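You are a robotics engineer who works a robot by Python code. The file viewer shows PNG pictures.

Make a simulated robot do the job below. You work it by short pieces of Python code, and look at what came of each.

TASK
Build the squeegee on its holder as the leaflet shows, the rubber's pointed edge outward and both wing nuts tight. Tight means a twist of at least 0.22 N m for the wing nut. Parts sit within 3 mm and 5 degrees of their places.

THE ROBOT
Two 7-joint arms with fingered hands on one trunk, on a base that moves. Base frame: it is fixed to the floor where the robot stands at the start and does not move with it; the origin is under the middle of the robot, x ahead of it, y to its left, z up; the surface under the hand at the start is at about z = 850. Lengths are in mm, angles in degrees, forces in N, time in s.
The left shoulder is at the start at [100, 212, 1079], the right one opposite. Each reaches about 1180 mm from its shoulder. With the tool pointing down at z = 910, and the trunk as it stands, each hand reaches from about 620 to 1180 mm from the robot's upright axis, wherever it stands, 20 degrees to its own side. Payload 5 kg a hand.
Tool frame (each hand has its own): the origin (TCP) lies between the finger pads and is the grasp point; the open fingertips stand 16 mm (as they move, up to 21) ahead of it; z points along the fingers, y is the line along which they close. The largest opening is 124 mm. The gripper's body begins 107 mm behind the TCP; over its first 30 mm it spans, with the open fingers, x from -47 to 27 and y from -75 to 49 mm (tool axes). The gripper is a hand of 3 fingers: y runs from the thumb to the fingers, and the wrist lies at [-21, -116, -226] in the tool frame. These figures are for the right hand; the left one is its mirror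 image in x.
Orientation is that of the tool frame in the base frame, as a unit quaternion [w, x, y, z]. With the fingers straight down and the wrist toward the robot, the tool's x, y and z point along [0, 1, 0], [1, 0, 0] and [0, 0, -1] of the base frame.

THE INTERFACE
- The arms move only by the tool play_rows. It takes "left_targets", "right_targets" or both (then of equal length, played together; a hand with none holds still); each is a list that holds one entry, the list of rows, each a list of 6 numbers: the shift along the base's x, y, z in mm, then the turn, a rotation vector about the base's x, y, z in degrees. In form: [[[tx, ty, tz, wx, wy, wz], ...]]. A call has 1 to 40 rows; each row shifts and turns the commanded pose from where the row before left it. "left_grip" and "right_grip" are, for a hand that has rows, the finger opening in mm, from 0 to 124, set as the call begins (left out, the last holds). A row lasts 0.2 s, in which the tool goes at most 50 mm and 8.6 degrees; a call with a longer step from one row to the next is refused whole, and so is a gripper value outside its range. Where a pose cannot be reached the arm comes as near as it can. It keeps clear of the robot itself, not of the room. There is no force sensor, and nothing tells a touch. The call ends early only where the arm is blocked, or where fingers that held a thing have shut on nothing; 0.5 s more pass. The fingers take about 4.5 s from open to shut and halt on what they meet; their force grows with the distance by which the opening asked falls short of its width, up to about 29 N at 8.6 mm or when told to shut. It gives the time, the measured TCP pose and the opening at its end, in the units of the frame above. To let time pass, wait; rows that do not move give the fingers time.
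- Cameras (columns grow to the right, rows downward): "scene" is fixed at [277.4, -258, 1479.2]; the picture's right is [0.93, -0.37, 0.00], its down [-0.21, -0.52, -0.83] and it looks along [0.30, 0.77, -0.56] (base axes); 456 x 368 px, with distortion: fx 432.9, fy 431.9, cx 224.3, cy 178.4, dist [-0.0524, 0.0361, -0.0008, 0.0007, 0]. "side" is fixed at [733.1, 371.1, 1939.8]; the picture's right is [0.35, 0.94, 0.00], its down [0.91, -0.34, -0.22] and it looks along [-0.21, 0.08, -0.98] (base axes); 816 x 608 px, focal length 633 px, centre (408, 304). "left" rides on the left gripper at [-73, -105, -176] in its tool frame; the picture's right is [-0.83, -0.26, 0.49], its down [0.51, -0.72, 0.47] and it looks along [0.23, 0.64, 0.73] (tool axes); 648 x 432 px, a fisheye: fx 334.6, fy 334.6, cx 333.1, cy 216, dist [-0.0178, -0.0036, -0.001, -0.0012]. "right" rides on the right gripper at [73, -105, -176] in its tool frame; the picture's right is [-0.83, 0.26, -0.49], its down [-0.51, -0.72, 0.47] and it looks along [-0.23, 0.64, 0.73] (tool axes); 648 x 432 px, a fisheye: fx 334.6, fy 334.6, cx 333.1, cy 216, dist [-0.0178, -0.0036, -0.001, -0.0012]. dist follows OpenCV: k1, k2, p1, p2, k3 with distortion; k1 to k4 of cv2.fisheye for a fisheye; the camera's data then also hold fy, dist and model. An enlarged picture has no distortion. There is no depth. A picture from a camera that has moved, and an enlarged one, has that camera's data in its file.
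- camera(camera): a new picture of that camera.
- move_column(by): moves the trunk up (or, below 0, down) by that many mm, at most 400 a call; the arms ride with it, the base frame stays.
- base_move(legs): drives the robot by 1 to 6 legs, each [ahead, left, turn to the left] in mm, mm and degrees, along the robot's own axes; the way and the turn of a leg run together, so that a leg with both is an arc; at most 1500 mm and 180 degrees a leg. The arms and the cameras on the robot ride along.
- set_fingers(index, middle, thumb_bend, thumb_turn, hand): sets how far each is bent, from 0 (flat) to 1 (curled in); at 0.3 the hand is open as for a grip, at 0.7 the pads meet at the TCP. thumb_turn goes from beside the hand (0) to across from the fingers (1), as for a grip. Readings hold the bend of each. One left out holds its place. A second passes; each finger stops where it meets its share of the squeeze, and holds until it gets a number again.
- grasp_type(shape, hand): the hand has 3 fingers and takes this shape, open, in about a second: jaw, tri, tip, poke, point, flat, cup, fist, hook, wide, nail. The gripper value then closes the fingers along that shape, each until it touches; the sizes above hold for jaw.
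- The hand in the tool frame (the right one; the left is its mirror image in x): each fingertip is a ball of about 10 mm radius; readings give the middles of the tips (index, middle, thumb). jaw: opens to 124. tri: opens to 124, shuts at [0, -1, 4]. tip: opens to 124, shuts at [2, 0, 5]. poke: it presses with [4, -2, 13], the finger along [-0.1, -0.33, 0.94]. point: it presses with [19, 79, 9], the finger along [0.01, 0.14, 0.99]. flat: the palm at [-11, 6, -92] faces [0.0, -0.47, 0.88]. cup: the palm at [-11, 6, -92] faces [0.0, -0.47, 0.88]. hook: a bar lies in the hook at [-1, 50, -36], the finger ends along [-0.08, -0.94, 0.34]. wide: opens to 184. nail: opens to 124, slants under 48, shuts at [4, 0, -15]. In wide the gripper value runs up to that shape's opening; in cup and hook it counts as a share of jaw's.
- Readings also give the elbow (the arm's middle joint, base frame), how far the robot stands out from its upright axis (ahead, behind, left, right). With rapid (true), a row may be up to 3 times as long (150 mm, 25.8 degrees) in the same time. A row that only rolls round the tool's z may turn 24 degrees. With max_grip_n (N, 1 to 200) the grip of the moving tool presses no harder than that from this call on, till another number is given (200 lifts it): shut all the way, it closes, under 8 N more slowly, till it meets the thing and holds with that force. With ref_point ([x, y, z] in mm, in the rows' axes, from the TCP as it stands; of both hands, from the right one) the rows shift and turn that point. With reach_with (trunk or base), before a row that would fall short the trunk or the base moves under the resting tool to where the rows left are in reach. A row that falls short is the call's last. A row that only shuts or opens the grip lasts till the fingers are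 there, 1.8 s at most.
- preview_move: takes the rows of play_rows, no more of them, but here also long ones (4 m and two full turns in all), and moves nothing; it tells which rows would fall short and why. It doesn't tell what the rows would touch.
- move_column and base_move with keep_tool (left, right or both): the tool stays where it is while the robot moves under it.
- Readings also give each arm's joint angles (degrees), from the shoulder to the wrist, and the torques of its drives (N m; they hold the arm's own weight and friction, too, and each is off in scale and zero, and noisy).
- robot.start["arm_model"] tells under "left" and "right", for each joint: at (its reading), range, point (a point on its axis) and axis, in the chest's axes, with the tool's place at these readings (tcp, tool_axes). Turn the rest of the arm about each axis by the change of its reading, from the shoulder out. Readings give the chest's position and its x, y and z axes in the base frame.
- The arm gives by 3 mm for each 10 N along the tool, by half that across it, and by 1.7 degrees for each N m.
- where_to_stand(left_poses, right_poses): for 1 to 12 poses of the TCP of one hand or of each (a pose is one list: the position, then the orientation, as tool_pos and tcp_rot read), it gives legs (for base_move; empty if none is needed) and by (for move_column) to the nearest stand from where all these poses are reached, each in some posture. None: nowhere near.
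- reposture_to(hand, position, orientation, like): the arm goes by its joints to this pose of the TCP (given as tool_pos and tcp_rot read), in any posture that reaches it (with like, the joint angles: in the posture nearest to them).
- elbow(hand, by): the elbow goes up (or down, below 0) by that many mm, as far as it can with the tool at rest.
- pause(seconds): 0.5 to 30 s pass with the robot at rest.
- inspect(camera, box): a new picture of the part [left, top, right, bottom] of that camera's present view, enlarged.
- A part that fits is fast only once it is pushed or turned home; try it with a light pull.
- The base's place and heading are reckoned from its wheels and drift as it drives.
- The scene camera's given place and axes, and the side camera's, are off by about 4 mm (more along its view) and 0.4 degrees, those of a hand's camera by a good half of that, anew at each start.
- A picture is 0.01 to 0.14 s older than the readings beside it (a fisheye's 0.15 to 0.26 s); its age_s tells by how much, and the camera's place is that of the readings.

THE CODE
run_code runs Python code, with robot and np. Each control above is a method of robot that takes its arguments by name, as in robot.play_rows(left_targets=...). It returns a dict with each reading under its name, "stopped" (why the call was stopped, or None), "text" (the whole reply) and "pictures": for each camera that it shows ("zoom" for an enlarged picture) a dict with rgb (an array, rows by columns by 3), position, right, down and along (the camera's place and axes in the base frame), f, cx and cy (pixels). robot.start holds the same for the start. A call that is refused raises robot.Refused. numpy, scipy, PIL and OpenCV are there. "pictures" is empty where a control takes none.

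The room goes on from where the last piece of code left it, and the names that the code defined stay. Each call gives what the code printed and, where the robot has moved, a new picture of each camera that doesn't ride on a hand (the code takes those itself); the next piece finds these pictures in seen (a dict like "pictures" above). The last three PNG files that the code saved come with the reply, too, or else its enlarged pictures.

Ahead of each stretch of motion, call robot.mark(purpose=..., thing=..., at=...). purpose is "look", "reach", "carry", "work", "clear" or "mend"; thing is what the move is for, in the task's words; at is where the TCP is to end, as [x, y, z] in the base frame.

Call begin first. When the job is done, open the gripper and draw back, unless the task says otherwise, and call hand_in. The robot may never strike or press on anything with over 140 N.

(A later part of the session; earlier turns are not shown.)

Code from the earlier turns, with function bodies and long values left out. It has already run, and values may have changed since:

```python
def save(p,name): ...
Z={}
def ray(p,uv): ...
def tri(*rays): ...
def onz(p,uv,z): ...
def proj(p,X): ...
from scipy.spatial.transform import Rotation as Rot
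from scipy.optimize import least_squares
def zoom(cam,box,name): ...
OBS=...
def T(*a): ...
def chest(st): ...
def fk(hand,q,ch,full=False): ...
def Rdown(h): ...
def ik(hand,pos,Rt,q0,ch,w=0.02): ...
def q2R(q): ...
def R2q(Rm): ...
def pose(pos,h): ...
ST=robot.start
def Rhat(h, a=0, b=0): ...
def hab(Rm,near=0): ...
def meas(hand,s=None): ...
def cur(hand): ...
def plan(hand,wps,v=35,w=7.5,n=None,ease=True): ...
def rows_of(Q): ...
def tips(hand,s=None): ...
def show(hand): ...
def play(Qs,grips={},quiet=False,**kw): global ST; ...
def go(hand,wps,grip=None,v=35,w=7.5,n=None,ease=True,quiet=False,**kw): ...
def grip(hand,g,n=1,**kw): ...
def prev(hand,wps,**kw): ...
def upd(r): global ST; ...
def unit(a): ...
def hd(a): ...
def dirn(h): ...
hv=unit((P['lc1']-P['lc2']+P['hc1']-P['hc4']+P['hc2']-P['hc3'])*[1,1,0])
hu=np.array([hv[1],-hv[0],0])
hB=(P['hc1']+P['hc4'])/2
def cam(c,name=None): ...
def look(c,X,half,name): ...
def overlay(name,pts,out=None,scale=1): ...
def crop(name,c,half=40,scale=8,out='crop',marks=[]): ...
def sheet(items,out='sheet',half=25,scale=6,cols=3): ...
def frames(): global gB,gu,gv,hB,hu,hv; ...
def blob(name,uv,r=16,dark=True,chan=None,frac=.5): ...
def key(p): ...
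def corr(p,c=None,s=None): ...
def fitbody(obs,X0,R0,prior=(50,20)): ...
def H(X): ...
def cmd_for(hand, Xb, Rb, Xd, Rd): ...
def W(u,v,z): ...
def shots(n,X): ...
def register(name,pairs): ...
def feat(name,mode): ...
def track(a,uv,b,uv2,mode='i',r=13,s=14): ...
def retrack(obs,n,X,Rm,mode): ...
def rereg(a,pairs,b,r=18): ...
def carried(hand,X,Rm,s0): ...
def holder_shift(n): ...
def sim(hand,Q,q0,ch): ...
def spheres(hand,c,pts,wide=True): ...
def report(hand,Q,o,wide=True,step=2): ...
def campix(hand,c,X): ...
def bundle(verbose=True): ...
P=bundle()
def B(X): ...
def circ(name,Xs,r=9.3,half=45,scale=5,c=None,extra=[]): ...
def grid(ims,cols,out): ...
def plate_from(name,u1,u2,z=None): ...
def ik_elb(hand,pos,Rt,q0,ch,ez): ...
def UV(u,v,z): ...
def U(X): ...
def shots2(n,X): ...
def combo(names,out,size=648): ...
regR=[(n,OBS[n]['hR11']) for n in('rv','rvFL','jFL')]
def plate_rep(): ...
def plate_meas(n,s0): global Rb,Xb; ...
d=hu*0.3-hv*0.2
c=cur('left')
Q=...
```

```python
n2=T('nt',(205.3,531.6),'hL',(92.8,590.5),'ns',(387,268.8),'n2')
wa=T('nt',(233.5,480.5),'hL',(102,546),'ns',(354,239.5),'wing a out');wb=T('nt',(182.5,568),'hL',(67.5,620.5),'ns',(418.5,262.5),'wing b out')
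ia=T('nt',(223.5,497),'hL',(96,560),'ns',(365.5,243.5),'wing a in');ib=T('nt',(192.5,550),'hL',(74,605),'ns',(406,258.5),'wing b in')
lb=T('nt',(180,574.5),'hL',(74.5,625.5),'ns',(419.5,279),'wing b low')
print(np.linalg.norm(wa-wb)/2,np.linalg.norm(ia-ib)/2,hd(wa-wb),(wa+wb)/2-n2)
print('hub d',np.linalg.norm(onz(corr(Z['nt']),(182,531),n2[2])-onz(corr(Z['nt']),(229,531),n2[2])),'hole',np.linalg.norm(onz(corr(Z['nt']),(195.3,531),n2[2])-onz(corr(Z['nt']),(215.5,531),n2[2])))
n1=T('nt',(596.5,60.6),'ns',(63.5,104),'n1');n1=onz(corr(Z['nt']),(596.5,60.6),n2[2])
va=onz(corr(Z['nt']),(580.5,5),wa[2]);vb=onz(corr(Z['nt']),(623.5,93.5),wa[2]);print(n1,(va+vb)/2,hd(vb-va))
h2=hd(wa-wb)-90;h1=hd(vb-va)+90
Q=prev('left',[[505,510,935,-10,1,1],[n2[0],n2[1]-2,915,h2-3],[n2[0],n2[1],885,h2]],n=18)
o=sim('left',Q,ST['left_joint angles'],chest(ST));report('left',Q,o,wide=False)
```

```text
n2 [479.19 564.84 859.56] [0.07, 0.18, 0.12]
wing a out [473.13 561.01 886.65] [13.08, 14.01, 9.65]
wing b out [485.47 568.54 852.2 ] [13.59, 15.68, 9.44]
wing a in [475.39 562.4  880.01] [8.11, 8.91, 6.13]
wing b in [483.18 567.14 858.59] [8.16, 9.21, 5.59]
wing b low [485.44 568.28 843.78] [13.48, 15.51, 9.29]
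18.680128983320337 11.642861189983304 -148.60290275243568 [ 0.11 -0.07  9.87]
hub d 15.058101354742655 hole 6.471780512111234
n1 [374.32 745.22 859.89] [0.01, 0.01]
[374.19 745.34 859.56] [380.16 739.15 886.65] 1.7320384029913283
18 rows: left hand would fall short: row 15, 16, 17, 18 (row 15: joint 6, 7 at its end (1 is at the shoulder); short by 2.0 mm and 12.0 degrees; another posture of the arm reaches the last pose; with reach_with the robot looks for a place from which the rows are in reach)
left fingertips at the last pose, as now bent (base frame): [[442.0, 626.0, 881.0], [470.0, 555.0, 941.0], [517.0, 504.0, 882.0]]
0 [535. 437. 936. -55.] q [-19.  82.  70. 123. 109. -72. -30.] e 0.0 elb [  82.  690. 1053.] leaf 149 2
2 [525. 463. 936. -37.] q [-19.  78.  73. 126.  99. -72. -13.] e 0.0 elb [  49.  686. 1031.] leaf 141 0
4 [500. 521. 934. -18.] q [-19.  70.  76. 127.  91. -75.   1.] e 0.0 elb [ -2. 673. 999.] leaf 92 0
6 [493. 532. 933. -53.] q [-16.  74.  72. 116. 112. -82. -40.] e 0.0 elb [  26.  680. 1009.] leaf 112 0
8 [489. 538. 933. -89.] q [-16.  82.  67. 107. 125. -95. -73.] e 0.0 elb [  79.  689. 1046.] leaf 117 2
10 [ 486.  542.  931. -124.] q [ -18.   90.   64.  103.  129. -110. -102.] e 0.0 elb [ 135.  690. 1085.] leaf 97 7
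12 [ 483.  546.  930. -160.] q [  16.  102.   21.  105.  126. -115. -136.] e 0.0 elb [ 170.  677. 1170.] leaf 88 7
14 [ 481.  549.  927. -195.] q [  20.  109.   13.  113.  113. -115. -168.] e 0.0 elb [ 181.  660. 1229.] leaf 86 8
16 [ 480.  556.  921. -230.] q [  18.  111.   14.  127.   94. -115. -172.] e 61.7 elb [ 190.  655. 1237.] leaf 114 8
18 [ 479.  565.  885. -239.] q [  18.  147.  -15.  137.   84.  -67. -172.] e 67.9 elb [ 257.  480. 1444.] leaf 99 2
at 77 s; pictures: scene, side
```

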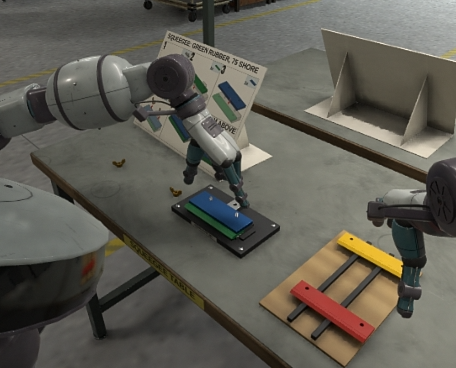

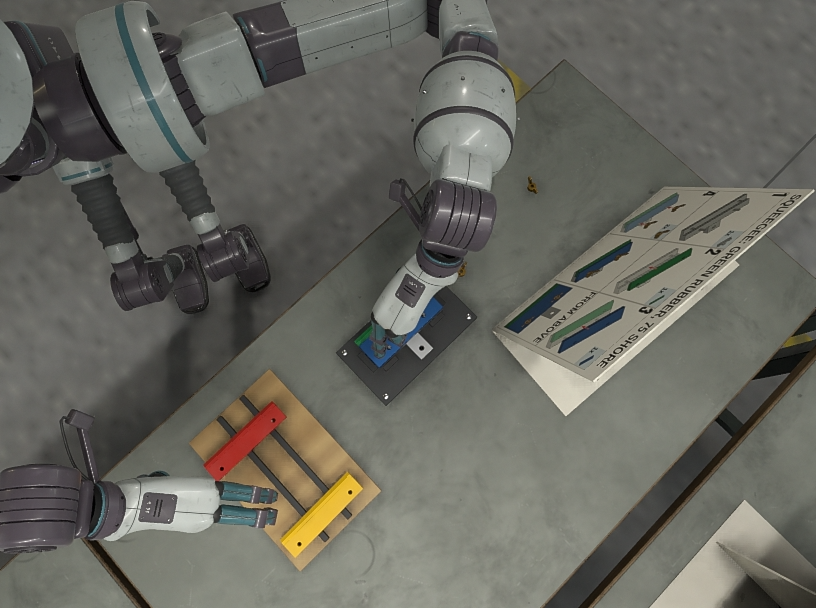

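```python
wa=T('nt',(233.5,480.5),'hL',(67.5,620.5),'ns',(354,239.5),'wing a out');wb=T('nt',(182.5,568),'hL',(102,546),'ns',(418.5,262.5),'wing b out')
ia=T('nt',(223.5,497),'hL',(74,605),'ns',(365.5,243.5),'wing a in');ib=T('nt',(192.5,550),'hL',(96,560),'ns',(406,258.5),'wing b in')
lb=T('nt',(180,574.5),'ns',(419.5,279),'wing b low')
print(np.linalg.norm(wa-wb)/2,np.linalg.norm(ia-ib)/2,hd(wa-wb),(wa+wb)/2-n2)
va=onz(corr(Z['nt']),(580.5,5),wa[2]);vb=onz(corr(Z['nt']),(623.5,93.5),wa[2]);print(n1,(va+vb)/2,hd(vb-va))
h2=hd(wa-wb)-90;h1=hd(vb-va)+90
Q=prev('left',[[505,505,935,-10,1,1],[n2[0],n2[1]-6,912,h2-5],[n2[0],n2[1],880,h2]],n=18)
o=sim('left',Q,ST['left_joint angles'],chest(ST));report('left',Q,o,wide=False)
```

```text
wing a out [468.86 577.89 868.84] [0.16, 0.2, 0.08]
wing b out [489.99 551.99 868.92] [0.06, 0.38, 0.34]
wing a in [472.86 572.76 869.32] [0.1, 0.39, 0.36]
wing b in [485.79 556.89 868.89] [0.28, 0.39, 0.31]
wing b low [489.66 551.89 860.14] [0.03, 0.03]
16.714294693436358 10.236192807549076 129.20899925144704 [0.23 0.1  9.32]
[374.19 745.34 859.56] [374.19 745.37 868.84] 1.7320384029911635
18 rows: every row is in reach
left fingertips at the last pose, as now bent (base frame): [[534.0, 610.0, 876.0], [468.0, 573.0, 936.0], [423.0, 520.0, 877.0]]
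0 [535. 437. 936. -55.] q [-19.  82.  70. 123. 109. -72. -30.] e 0.0 elb [  82.  690. 1053.] leaf 149 2
2 [531. 447. 936. -49.] q [-19.  81.  71. 124. 106. -72. -24.] e 0.0 elb [  69.  689. 1044.] leaf 149 2
4 [523. 466. 936. -37.] q [-19.  77.  73. 126.  99. -72. -13.] e 0.0 elb [  46.  685. 1029.] leaf 138 0
6 [514. 484. 935. -25.] q [-19.  74.  74. 128.  93. -73.  -1.] e 0.0 elb [  25.  681. 1017.] leaf 117 0
8 [507. 501. 935. -13.] q [-20.  72.  76. 130.  86. -75.  10.] e 0.0 elb [   9.  677. 1008.] leaf 98 0
10 [499. 517. 934.  -1.] q [-20.  70.  77. 132.  80. -78.  22.] e 0.0 elb [  -4.  673. 1001.] leaf 86 0
12 [490. 532. 930.  11.] q [-21.  69.  77. 134.  73. -81.  34.] e 0.0 elb [-14. 670. 996.] leaf 80 0
14 [482. 546. 923.  23.] q [-21.  68.  77. 136.  67. -85.  46.] e 0.0 elb [-19. 668. 995.] leaf 78 0
16 [479. 560. 908.  36.] q [-23.  69.  75. 137.  61. -89.  58.] e 0.0 elb [-18. 669. 998.] leaf 71 0
18 [479. 565. 880.  39.] q [-24.  68.  72. 137.  56. -88.  62.] e 0.0 elb [-23. 668. 997.] leaf 57 0
at 79 s; pictures: scene, side
```

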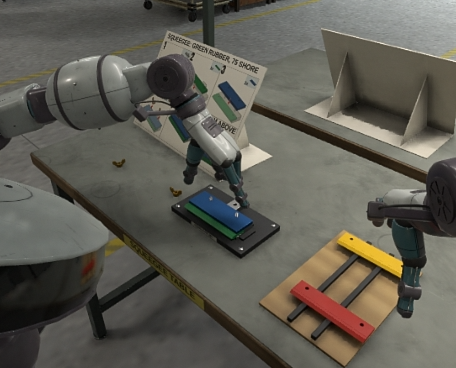

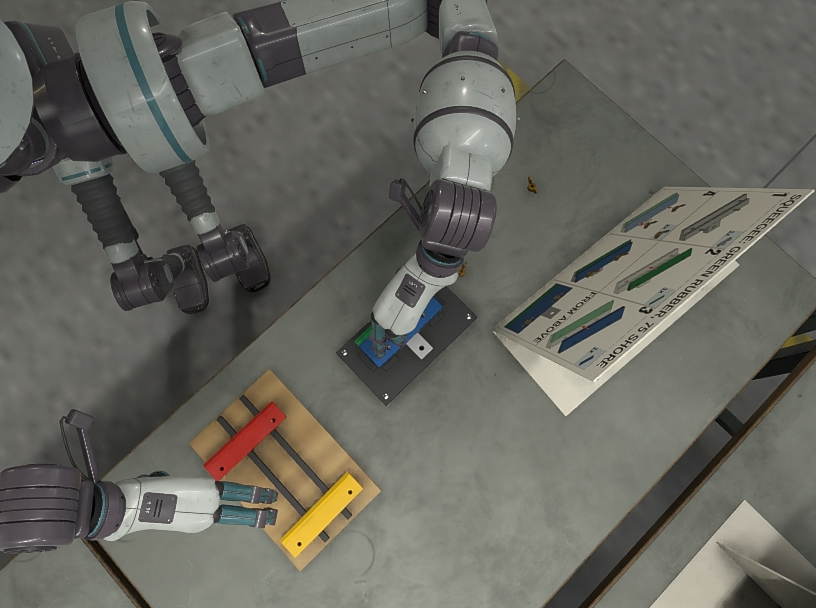

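```python
t=n2+Rdown(h2)@[3,0,0]
Q=plan('left',[[505,505,935,-10,1,1],[t[0],t[1]-6,910,h2-5],[t[0],t[1],876,h2]],n=20)
robot.mark(purpose='reach',thing='wing nut',at=[float(t[0]),float(t[1]),850.])
play({'left':Q},{'left':25},max_grip_n=5)
print(tips('left'))
X=n2+[0,0,15]
look('left',X,70,'nL2');look('right',X,54,'nR2');look('scene',X+[0,0,10],38,'nS2')
for k in('nL2','nR2','nS2'):overlay(k,[n2,wa,wb]+list(tips('left')[[0,2]]));print(k,proj(corr(Z[k]),[n2,wa,wb]+list(tips('left')[[0,2]])).round(1).tolist())
```

```text
left t 83.6 meas [477.1 569.6 874.2] [39.07 -0.05  0.15] cmd [477.3  567.17 876.    39.21   0.     0.  ] gap 25.8 stopped None
  tips [[-5.2, 21.8, -14.3], [13.6, -4.2, -57.3], [-3.0, -23.9, -16.5]] bend [0.72, 0.93, 0.5, 1.0]
  q [-25.0, 67.4, 72.0, 137.0, 55.7, -86.7, 61.9] tau [4.6, 15.08, 15.02, 1.76, -1.13, 1.11, 0.16] elbow [-28.8, 667.4, 996.7] chest [84.1, -1.2, 1091.7]
[[497.32 579.27 888.51]
 [465.32 577.36 931.53]
 [460.45 552.16 890.67]]
nL2 [[367.2, 339.1], [249.0, 368.5], [431.8, 265.9], [236.3, 148.3], [294.8, 417.2]]
nR2 [[358.8, 243.0], [333.8, 196.3], [381.9, 247.9], [407.7, 180.8], [292.9, 161.0]]
nS2 [[233.7, 237.1], [198.5, 206.2], [267.4, 230.1], [262.5, 149.7], [191.6, 201.1]]
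at 84 s; pictures: scene, side, nL2.png, nR2.png, nS2.png
```

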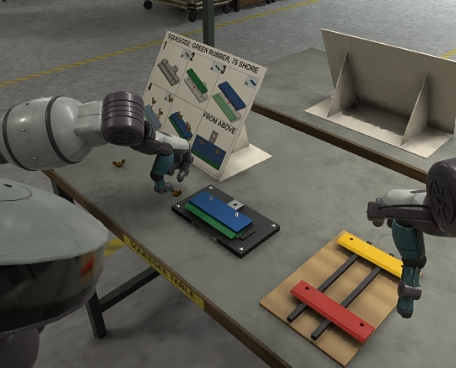

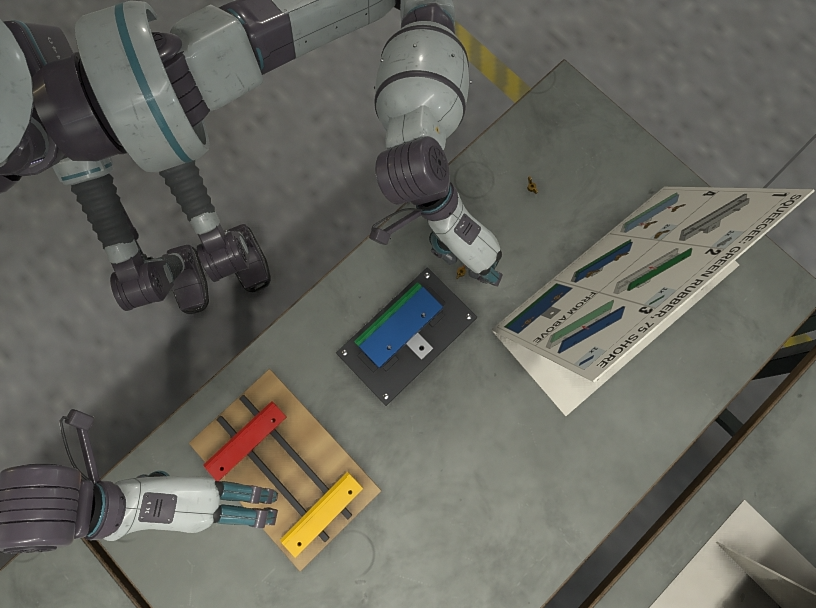

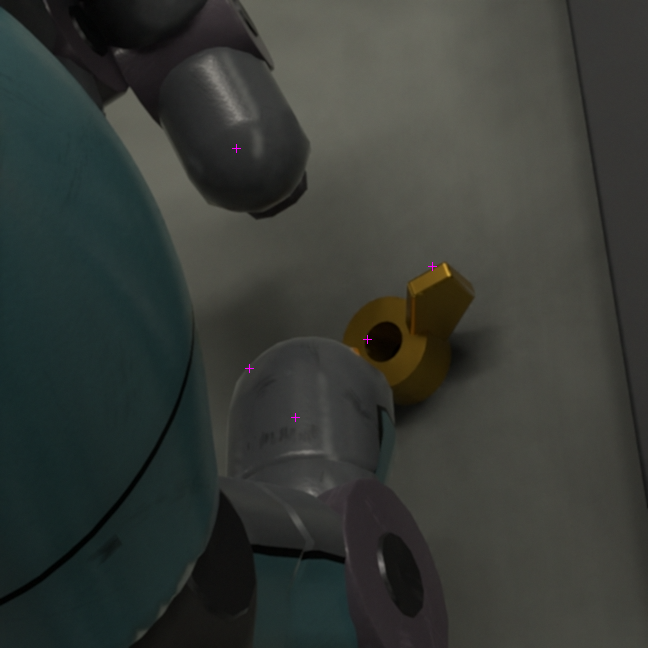

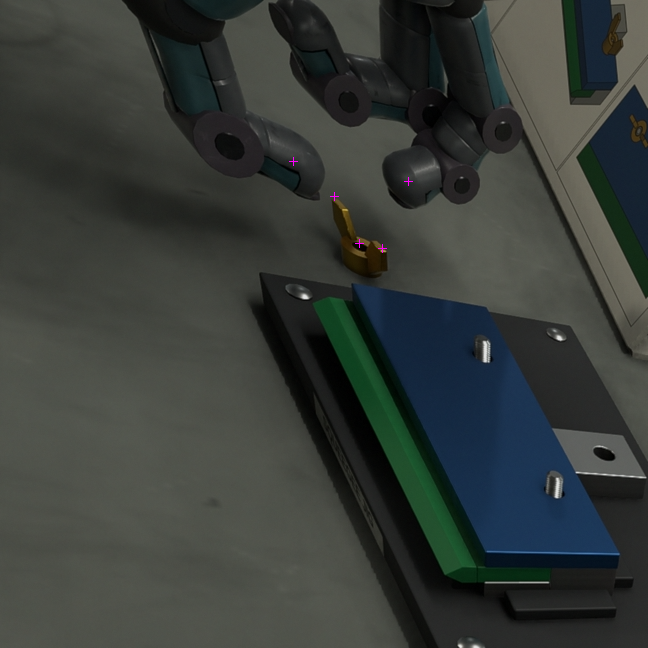

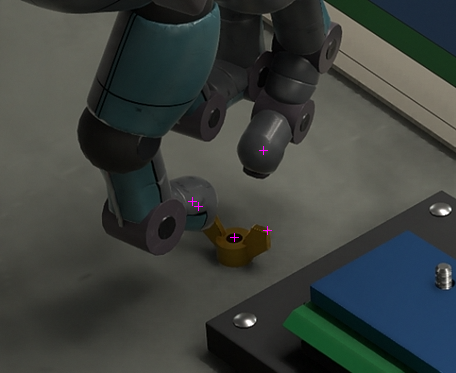

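```python
P['n2']=n2;P['wa']=wa;P['wb']=wb
rereg('hR11',regR,'nR2',r=14)
register('nL2',[('n2',(382.5,341.5)),('wb',(447,264.5))])
ti=T('nL2',(241,143),'nR2',(408,176),'nS2',(260,151),'index');tt=T('nL2',(310,416),'nR2',(298,168),'nS2',(193,200),'thumb')
RN=Rdown(h2)
print((ti-n2)@RN,(tt-n2)@RN,(tips('left')-n2)@RN)
grid([circ('nL2',ti,9.5,110,2),circ('nR2',ti,9.5,44,5),circ('nS2',ti,9.5,44,5),circ('nL2',tt,10.3,110,2),circ('nR2',tt,10.3,44,5),circ('nS2',tt,10.3,44,5)],3,'sheet')
```

```text
nR2 shot [-0.03 -0.08 -0.22  0.07 -0.04 -0.02] res [ 0.23 -0.21  0.7  -0.72 -0.91  0.85]
nL2 shot [-1.44  0.19  0.45  0.05 -0.2   0.1 ] res [-0.45 -1.77  0.14  1.72]
index [496.59 579.14 890.29] [0.88, 1.03, 1.8]
thumb [461.07 553.39 889.39] [0.23, 0.58, 0.71]
[  0.08  22.52 -30.73] [  2.58 -21.28 -29.83] [[ -0.28  23.16 -28.95]
 [ 18.47  -2.84 -71.98]
 [  2.02 -22.54 -31.11]]
at 84 s; pictures: sheet.png
```

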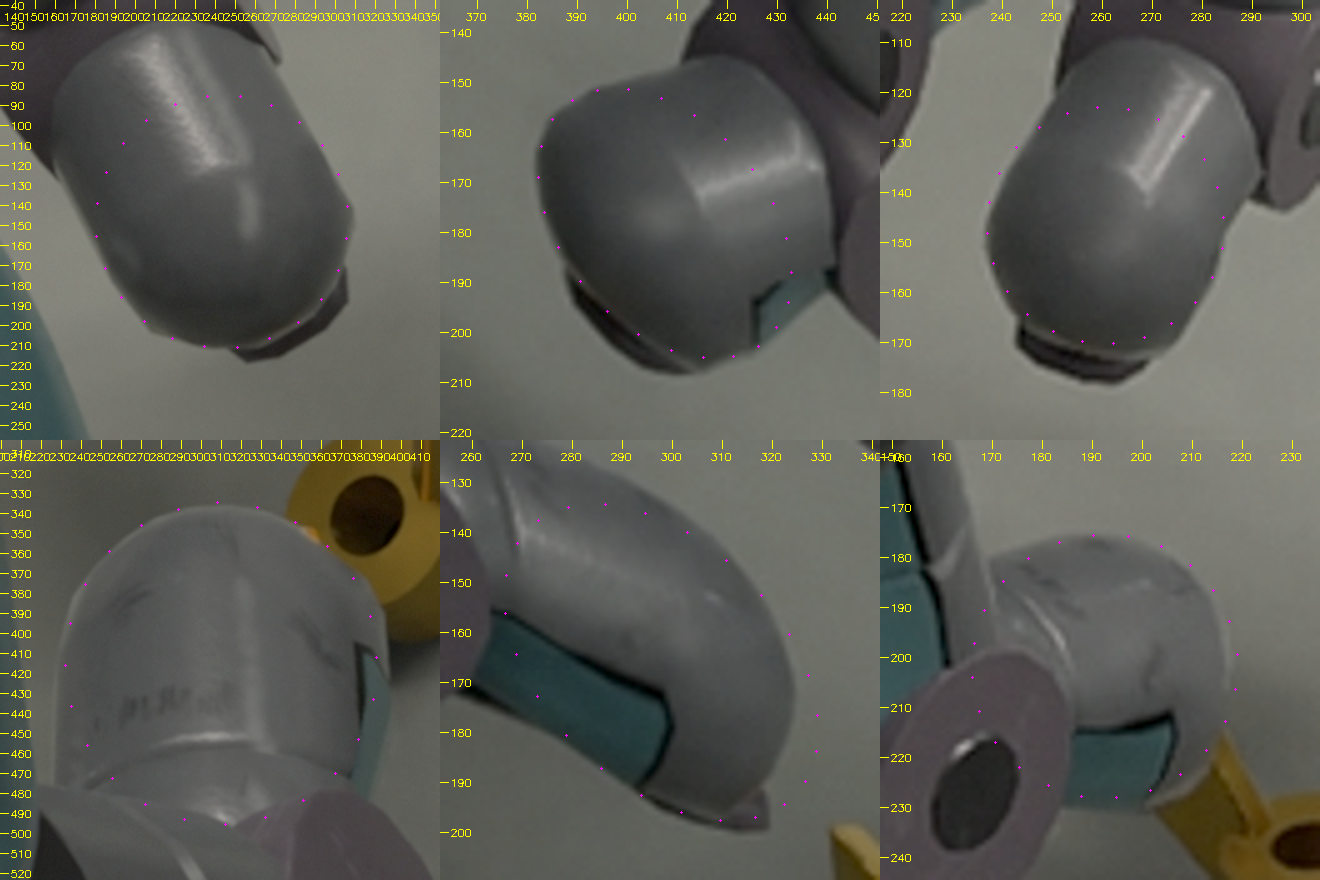

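```python
c=cur('left');t=c+np.r_[(RN@[-1.3,-0.3,0])[:2],-28.3,2.5,0,0]
robot.mark(purpose='reach',thing='wing nut',at=t[:3].tolist())
go('left',[t],v=9)
print((tips('left')-n2)@RN)
X=n2+[0,0,5]
look('left',X,70,'nL3');look('right',X,54,'nR3');look('scene',X+[0,0,10],38,'nS3')
```

```text
left t 85.1 meas [478.7 567.4 847.7] [41.95 -0.12  0.3 ] cmd [477.89 565.97 847.7   41.71   0.     0.  ] gap 25.8 stopped None
  tips [[-5.2, 21.8, -14.3], [13.6, -4.2, -57.3], [-3.0, -23.9, -16.5]] bend [0.72, 0.93, 0.5, 1.0]
  q [-25.8, 67.6, 68.2, 137.1, 51.8, -85.7, 66.3] tau [3.75, 15.34, 14.86, 2.78, -1.24, 1.04, 0.23] elbow [-28.8, 667.4, 996.7] chest [84.2, -1.0, 1091.7]
[[ -1.94  23.23  -2.46]
 [ 15.37  -3.71 -45.51]
 [ -1.93 -22.52  -4.58]]
at 85 s; pictures: scene, side, nL3.png, nR3.png, nS3.png
```

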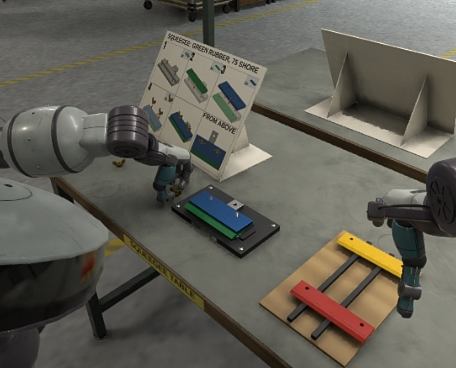

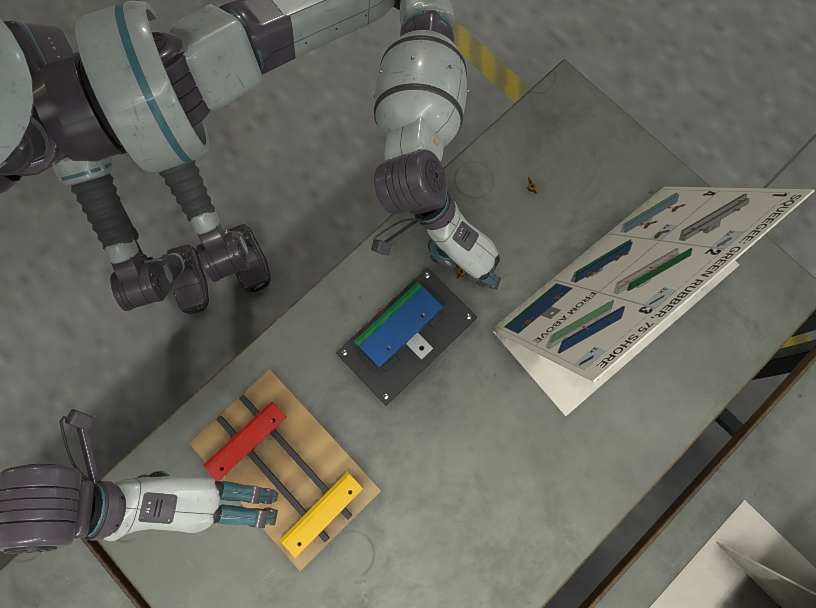

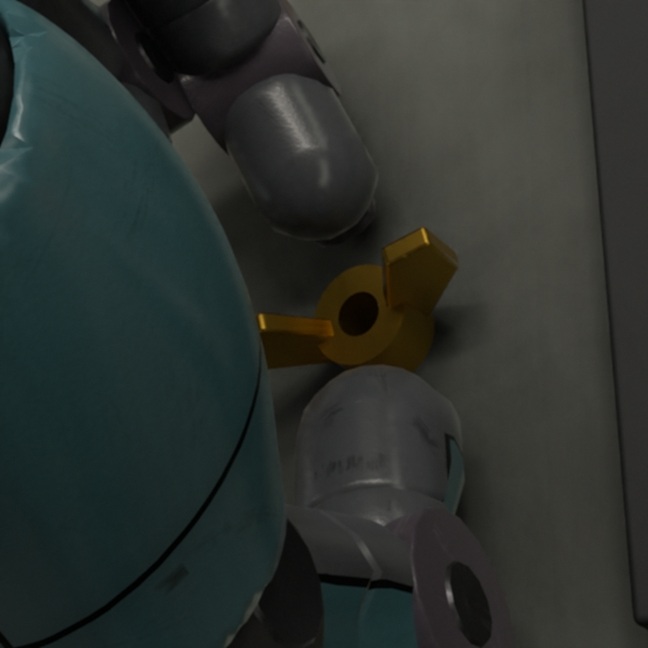

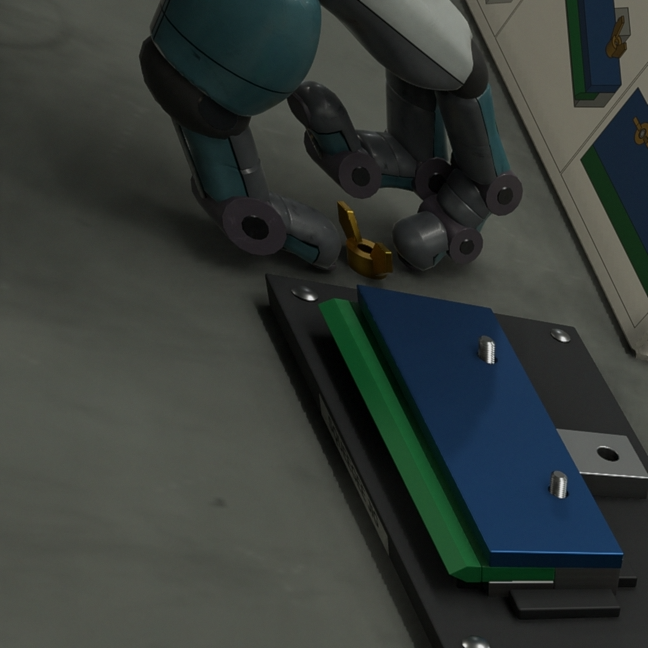

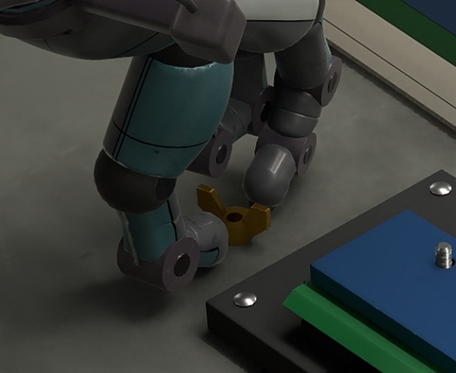

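```python
rereg('hR11',regR,'nR3',r=14)
register('nL3',[('n2',blob('nL3',(358.5,313.5),30)),('wb',(424,228))])
def tk(a,X0,b,guess,r):return track(a,proj(corr(Z[a]),X0)[0],b,guess,'i',r,12)
ti3=T('nL3',tk('nL2',ti,'nL3',(308,175),55),'nR3',tk('nR2',ti,'nR3',(419,239),22),'nS3',tk('nS2',ti,'nS3',(266,184),18),'index')
tt3=T('nL3',tk('nL2',tt,'nL3',(378,444),60),'nR3',(318,238),'nS3',tk('nS2',tt,'nS3',(203,236),18),'thumb')
print((ti3-n2)@RN,(tt3-n2)@RN)
grid([circ('nL3',ti3,9.5,110,2),circ('nR3',ti3,9.5,44,5),circ('nS3',ti3,9.5,44,5),circ('nL3',tt3,10.3,110,2),circ('nR3',tt3,10.3,44,5),circ('nS3',tt3,10.3,44,5)],3,'sheet')
```

```text
weak hR11 (184, 236) 0.662039041519165
nR3 shot [ 0.14 -0.09 -0.49 -0.03 -0.21  0.23] res [ 0.32  1.76  1.49  2.95 -1.66 -4.46]
nL3 shot [-0.94  1.2   0.23 -0.03 -0.16  0.17] res [-1.72 -2.57  1.46  2.64]
weak nL2 [243.66 148.21] 0.8403728008270264
index [496.6  578.73 863.78] [0.49, 0.51, 0.34]
thumb [463.06 551.08 863.58] [0.75, 1.09, 0.81]
[-0.24 22.26 -4.22] [ -0.46 -21.2   -4.02]
at 85 s; pictures: sheet.png
```

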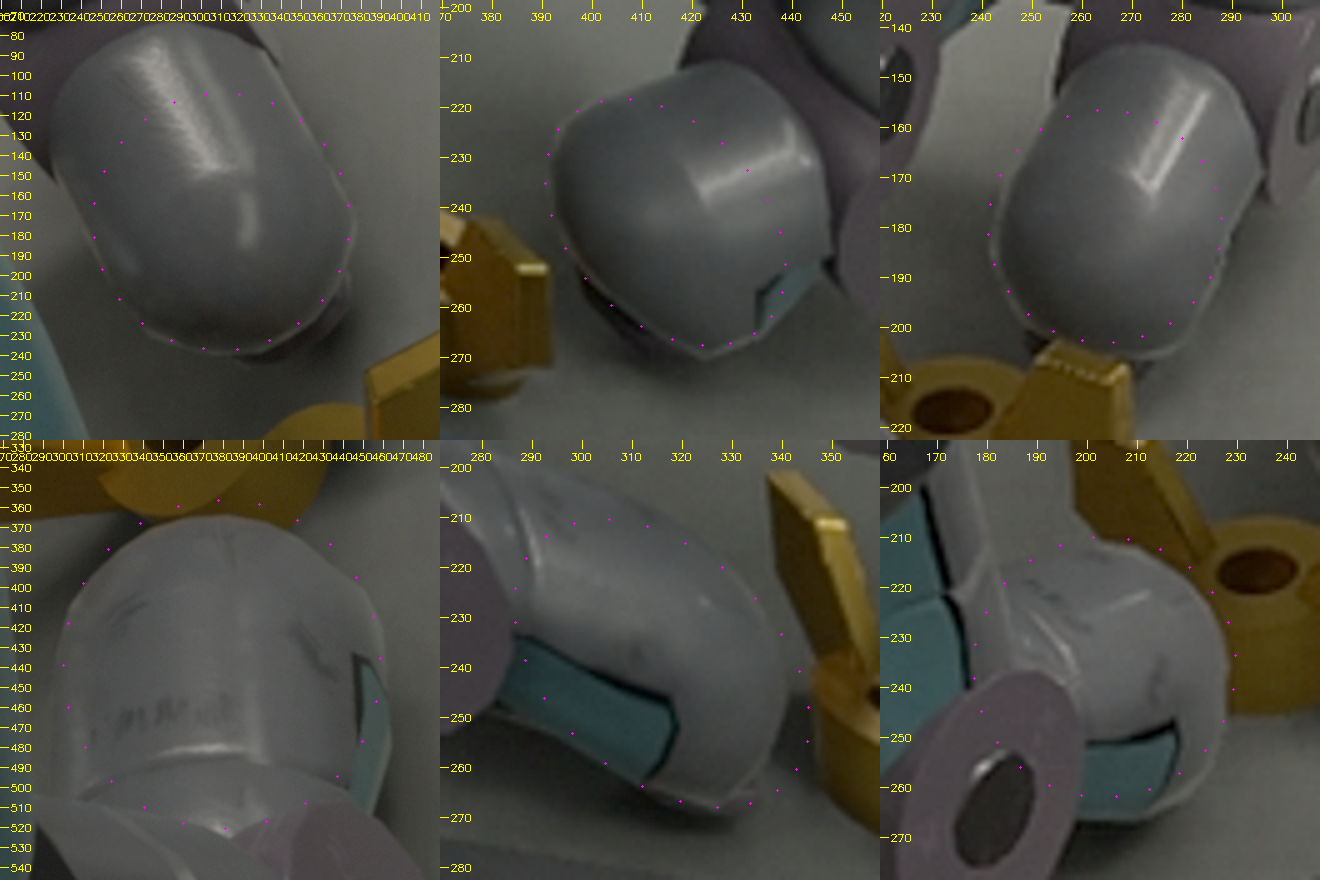

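```python
c=cur('left');t=c+np.r_[0,0,-2.8,0,0,0]
play({'left':np.array([c,t])})
grip('left',0,n=8,max_grip_n=5)
print((tips('left')-n2)@RN)
look('left',X,70,'nL4');look('right',X,54,'nR4');look('scene',X+[0,0,10],38,'nS4')
```

```text
left t 85.6 meas [478.3 568.1 845.4] [41.95 -0.12  0.3 ] cmd [477.89 565.97 844.9   41.71   0.     0.  ] gap 25.8 stopped None
  tips [[-5.2, 21.8, -14.3], [13.6, -4.2, -57.3], [-3.0, -23.9, -16.5]] bend [0.72, 0.93, 0.5, 1.0]
  q [-25.9, 67.6, 67.9, 137.1, 51.5, -85.5, 66.4] tau [3.37, 14.26, 14.11, 2.27, -1.1, 0.98, 0.27] elbow [-28.8, 667.4, 996.7] chest [84.1, -1.0, 1091.7]
left t 88.5 meas [478.2 567.8 845.2] [41.95 -0.12  0.3 ] cmd [477.89 565.97 844.9   41.71   0.     0.  ] gap 9.4 stopped None
  tips [[-5.4, 12.8, -15.1], [12.9, -3.4, -66.8], [-2.8, -17.9, -16.8]] bend [0.74, 0.98, 0.5, 1.0]
  q [-25.9, 67.5, 67.8, 137.1, 51.5, -85.4, 66.5] tau [2.43, 14.65, 13.61, 2.19, -0.94, 0.72, 0.16] elbow [-28.8, 667.4, 996.7] chest [84.1, -1.1, 1091.7]
[[ -1.94  14.12  -0.74]
 [ 15.28  -3.03 -52.5 ]
 [ -0.82 -16.68  -2.39]]
at 89 s; pictures: scene, side, nL4.png, nR4.png, nS4.png
```

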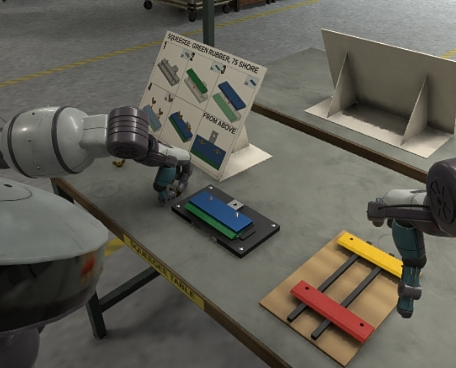

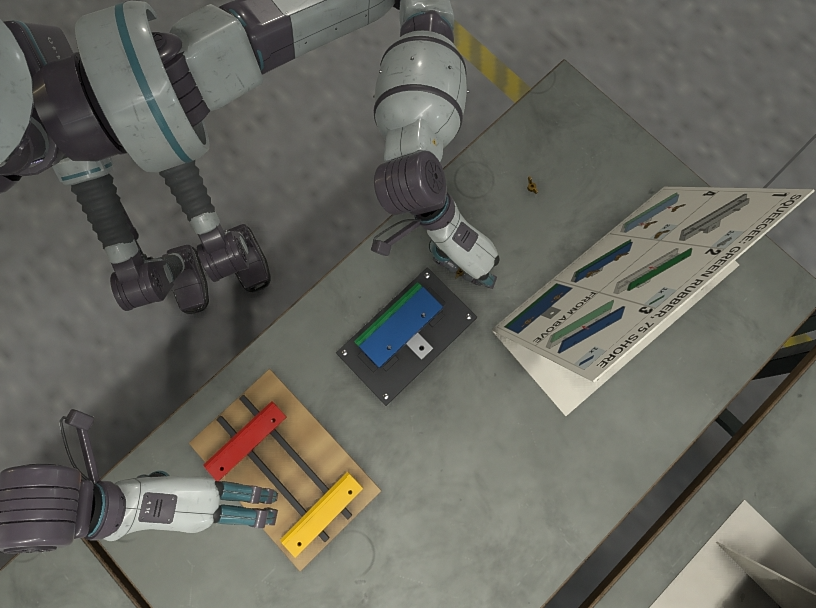

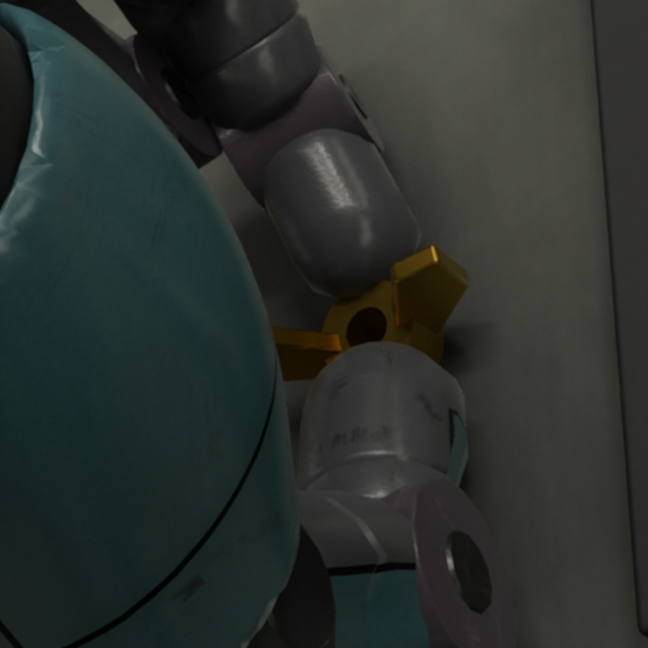

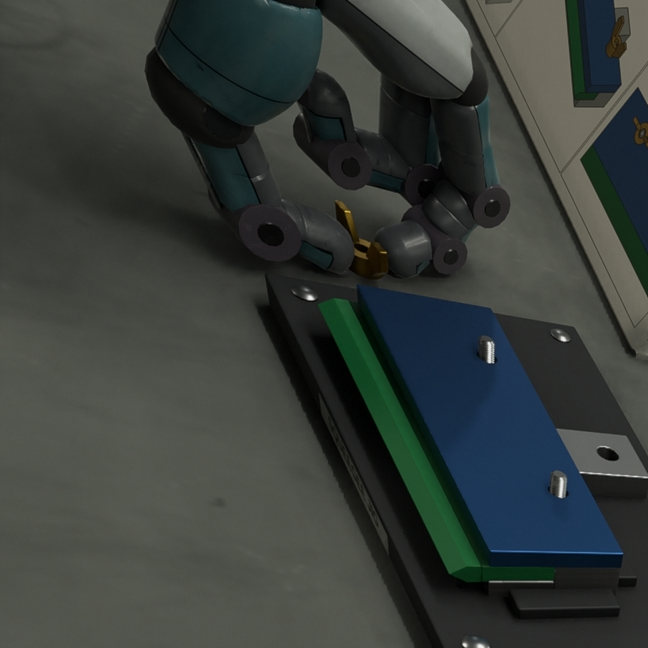

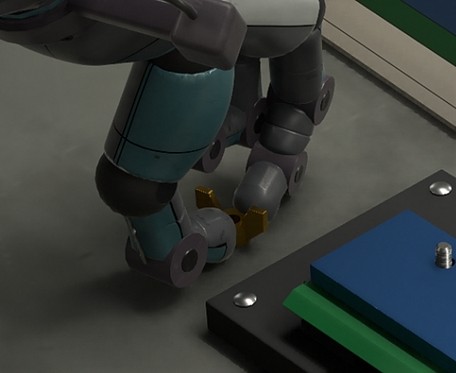

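```python
c=cur('left');sG=ST
robot.mark(purpose='carry',thing='wing nut',at=[float(P['s2'][0]),float(P['s2'][1]),890.])
play({'left':np.array([c+np.r_[0,0,dz,0,0,0] for dz in(0,3,10,18,26,32)])})
X=n2+[0,0,35]
look('left',X,70,'nL5');look('right',X,54,'nR5');look('scene',X,38,'nS5')
```

```text
left t 90.0 meas [476.6 567.7 876.5] [41.84 -0.16  0.2 ] cmd [477.89 565.97 876.9   41.71   0.     0.  ] gap 9.0 stopped None
  tips [[-6.2, 13.5, -14.4], [13.6, -3.9, -64.7], [-3.2, -17.6, -15.7]] bend [0.74, 0.97, 0.5, 1.0]
  q [-25.4, 68.3, 72.8, 137.2, 55.5, -88.7, 65.0] tau [4.33, 15.26, 14.54, 1.99, -1.1, 0.91, 0.25] elbow [-22.0, 669.5, 1001.1] chest [84.5, -0.4, 1089.7]
at 90 s; pictures: scene, side, nL5.png, nR5.png, nS5.png
```

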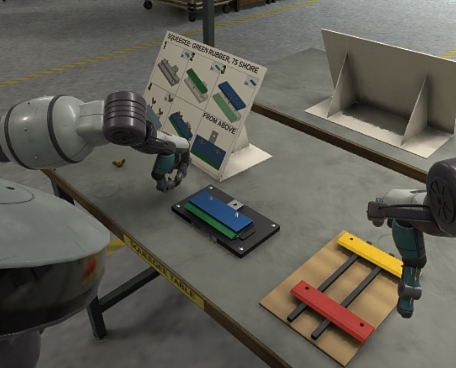

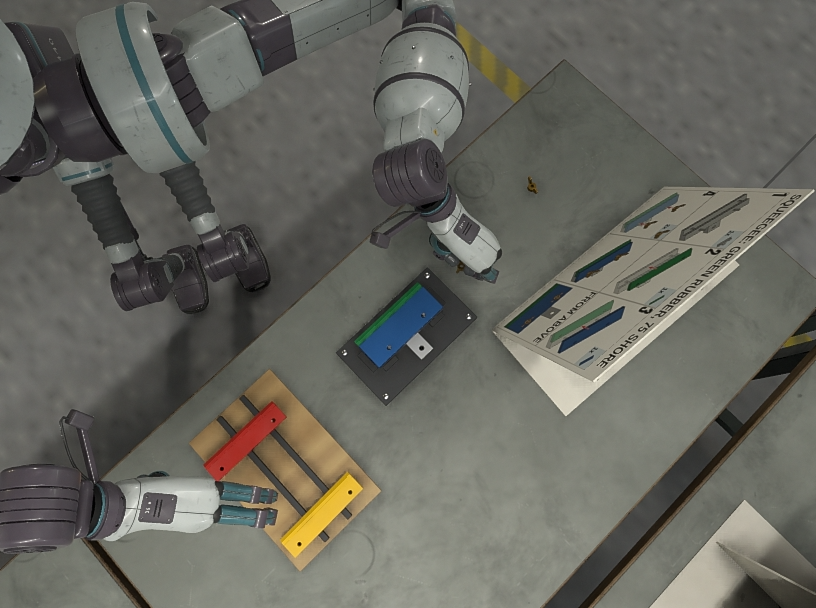

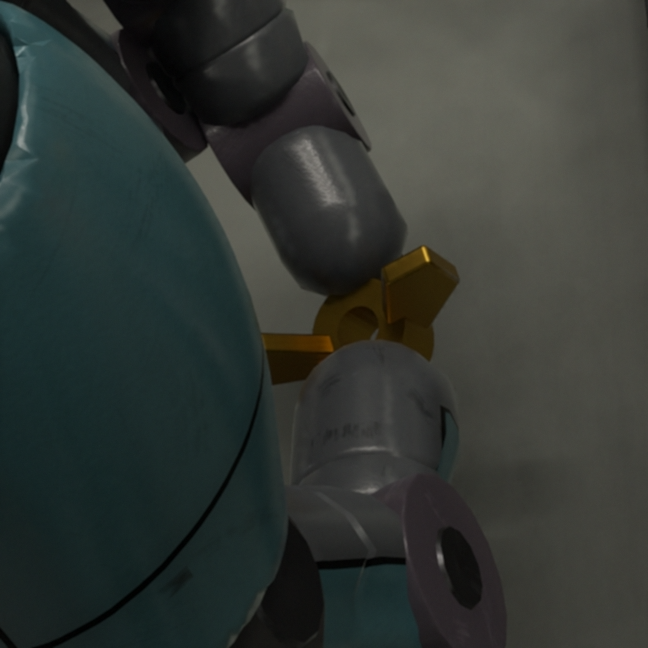

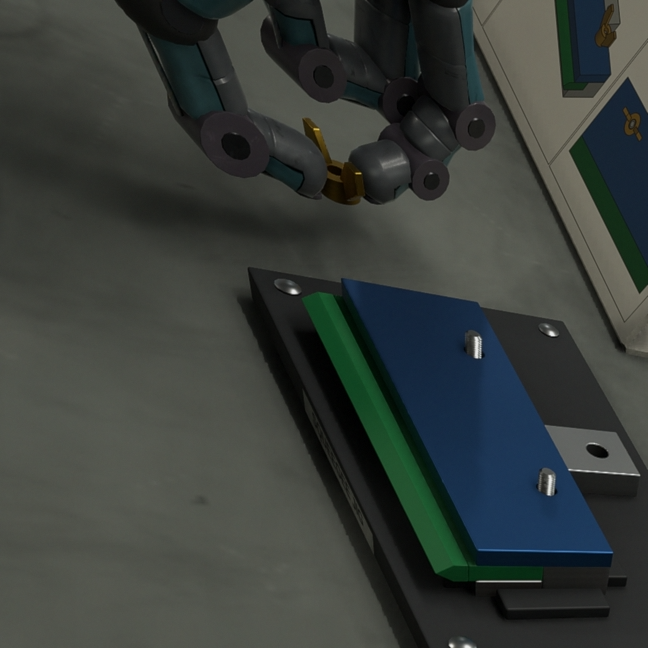

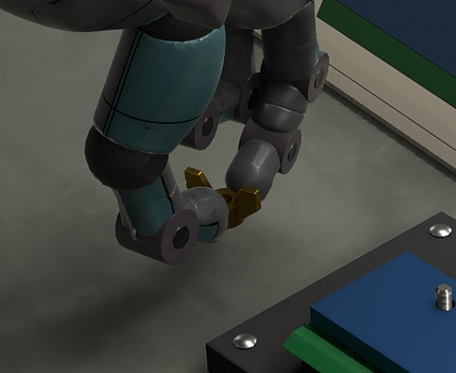

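```python
grid([crop('nL5',(360,315),112,3,None),crop('nR5',(333,160),48,7,None),crop('nS5',(223,198),48,7,None)],3,'sheet')
```

```text
at 90 s; pictures: none, as the robot has not moved
```

View /workdir/runs/start0/sheet.png

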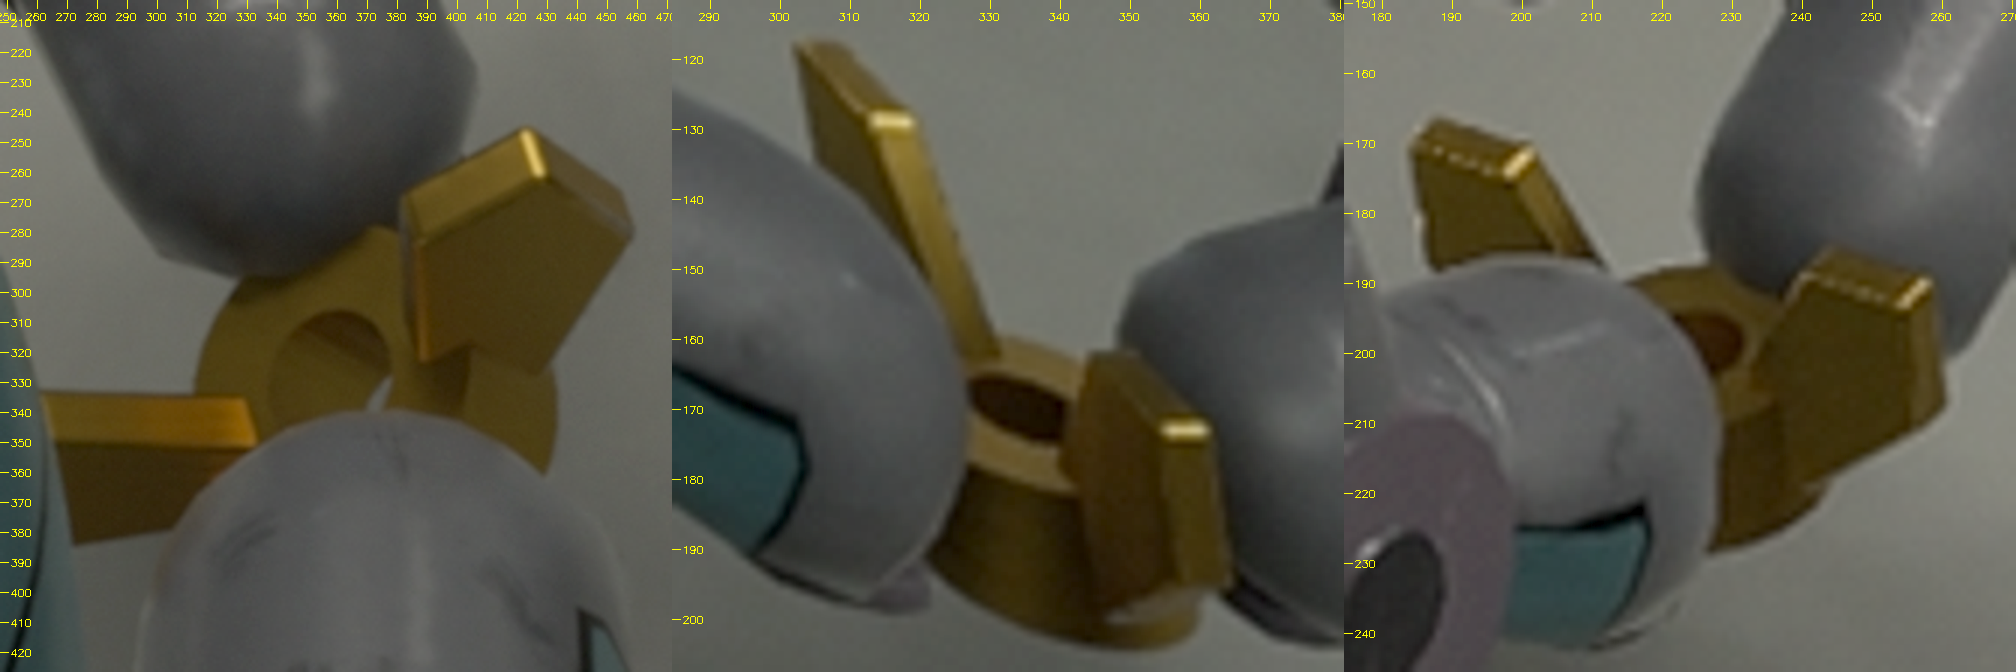

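```python
nm={'c':(0,0,0),'ao':(16.7,0,9.3),'bo':(-16.7,0,9.3),'ai':(10.2,0,9.4),'bi':(-10.2,0,9.4),'al':(16.7,0,.7),'bl':(-16.7,0,.7),'ar':(4.7,0,0),'br':(-4.7,0,0)}
regR=regR[:2]+[('jFL',OBS['jFL']['hR11'])]
rereg('hR11',regR,'nR5',r=14)
ob=[('nL5',(426,253.5),'bo'),('nL5',(385,276),'bi'),('nL5',(456,274),'bl'),('nL5',(331,343),'ar'),('nL5',(388,316),'br'),('nL5',(357.5,327),'c'),
('nR5',(305,118),'ao'),('nR5',(316,128.7),'ai'),('nR5',(358,173),'bo'),('nR5',(347.5,162),'bi'),('nR5',(361,194.5),'bl'),('nR5',(335,170),'c'),('nR5',(329,162.5),'ar'),
('nS5',(186,168.5),'ao'),('nS5',(199.5,172.5),'ai'),('nS5',(256,191.3),'bo'),('nS5',(242.5,187),'bi'),('nS5',(258.5,209),'bl'),('nS5',(224,198.5),'c')]
obsn5=[(k,uv,nm[n]) for k,uv,n in ob]
def Rz(a):return Rot.from_euler('z',a,degrees=True).as_matrix()
def fitnut(obs,X0,R0,free=()):
    # pictures in 'free' get a shift of their own (hand-camera reading noise)
    def res(x):
        Rm=Rot.from_rotvec(np.radians(x[3:6])).as_matrix()@R0;sh=dict(zip(free,x[6:].reshape(-1,2)))
        return np.r_[np.concatenate([(proj(corr(Z[k]),X0+x[:3]+Rm@np.array(m,float))[0]-uv+sh.get(k,0))/(1.5 if Z[k]['cam']=='left' else .6) for k,uv,m in obs]),x[:3]/50,x[3:6]/20,x[6:]/8]
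    s=least_squares(res,np.zeros(6+2*len(free)),loss='soft_l1',f_scale=2)
    print('rms',np.sqrt(np.mean(s.fun**2)).round(2),'max',np.abs(s.fun).max().round(1),'shift',s.x[6:],'sd',np.sqrt(np.diag(np.linalg.inv(s.jac.T@s.jac)))[:6])
    return X0+s.x[:3],Rot.from_rotvec(np.radians(s.x[3:6])).as_matrix()@R0
Xn,Rn=fitnut(obsn5,n2+[0,0,31],Rz(129),('nL5',))
p,Rm=meas('left');print(Xn,'in tool',Rm.T@(Xn-p),'axis in tool',Rm.T@Rn[:,2],'wing',hd(Rn[:,0]))
look('side',hB,68,'hT18');sh=holder_shift('hT18') if 0 else None
look('scene',hB+[0,0,10],38,'hS18')
it=[(k,proj(corr(Z[k]),P[n])[0]) for n in('s1','s2') for k in('hT18','hS18','nR5')];print(it)
sheet(it,cols=3,half=22,scale=8)
```

```text
nR5 shot [-0.15  0.07 -0.14  0.02 -0.05 -0.06] res [ 0.09 -0.14  0.61 -0.68 -0.76  0.83]
rms 2.36 max 6.6 shift [  4.57 -11.75] sd [0.11 0.35 0.21 0.73 0.76 0.41]
[476.31 562.78 889.22] in tool [ -3.43  -3.46 -12.74] axis in tool [ 0.03 -0.06 -1.  ] wing 129.62920075043982
[('hT18', array([542.8, 225.4])), ('hS18', array([173.83, 110.94])), ('nR5', array([474.12, 334.44])), ('hT18', array([336.54, 421.25])), ('hS18', array([328.94, 207.08])), ('nR5', array([548.17, 472.38]))]
at 90 s; pictures: hT18.png, hS18.png, sheet.png
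```

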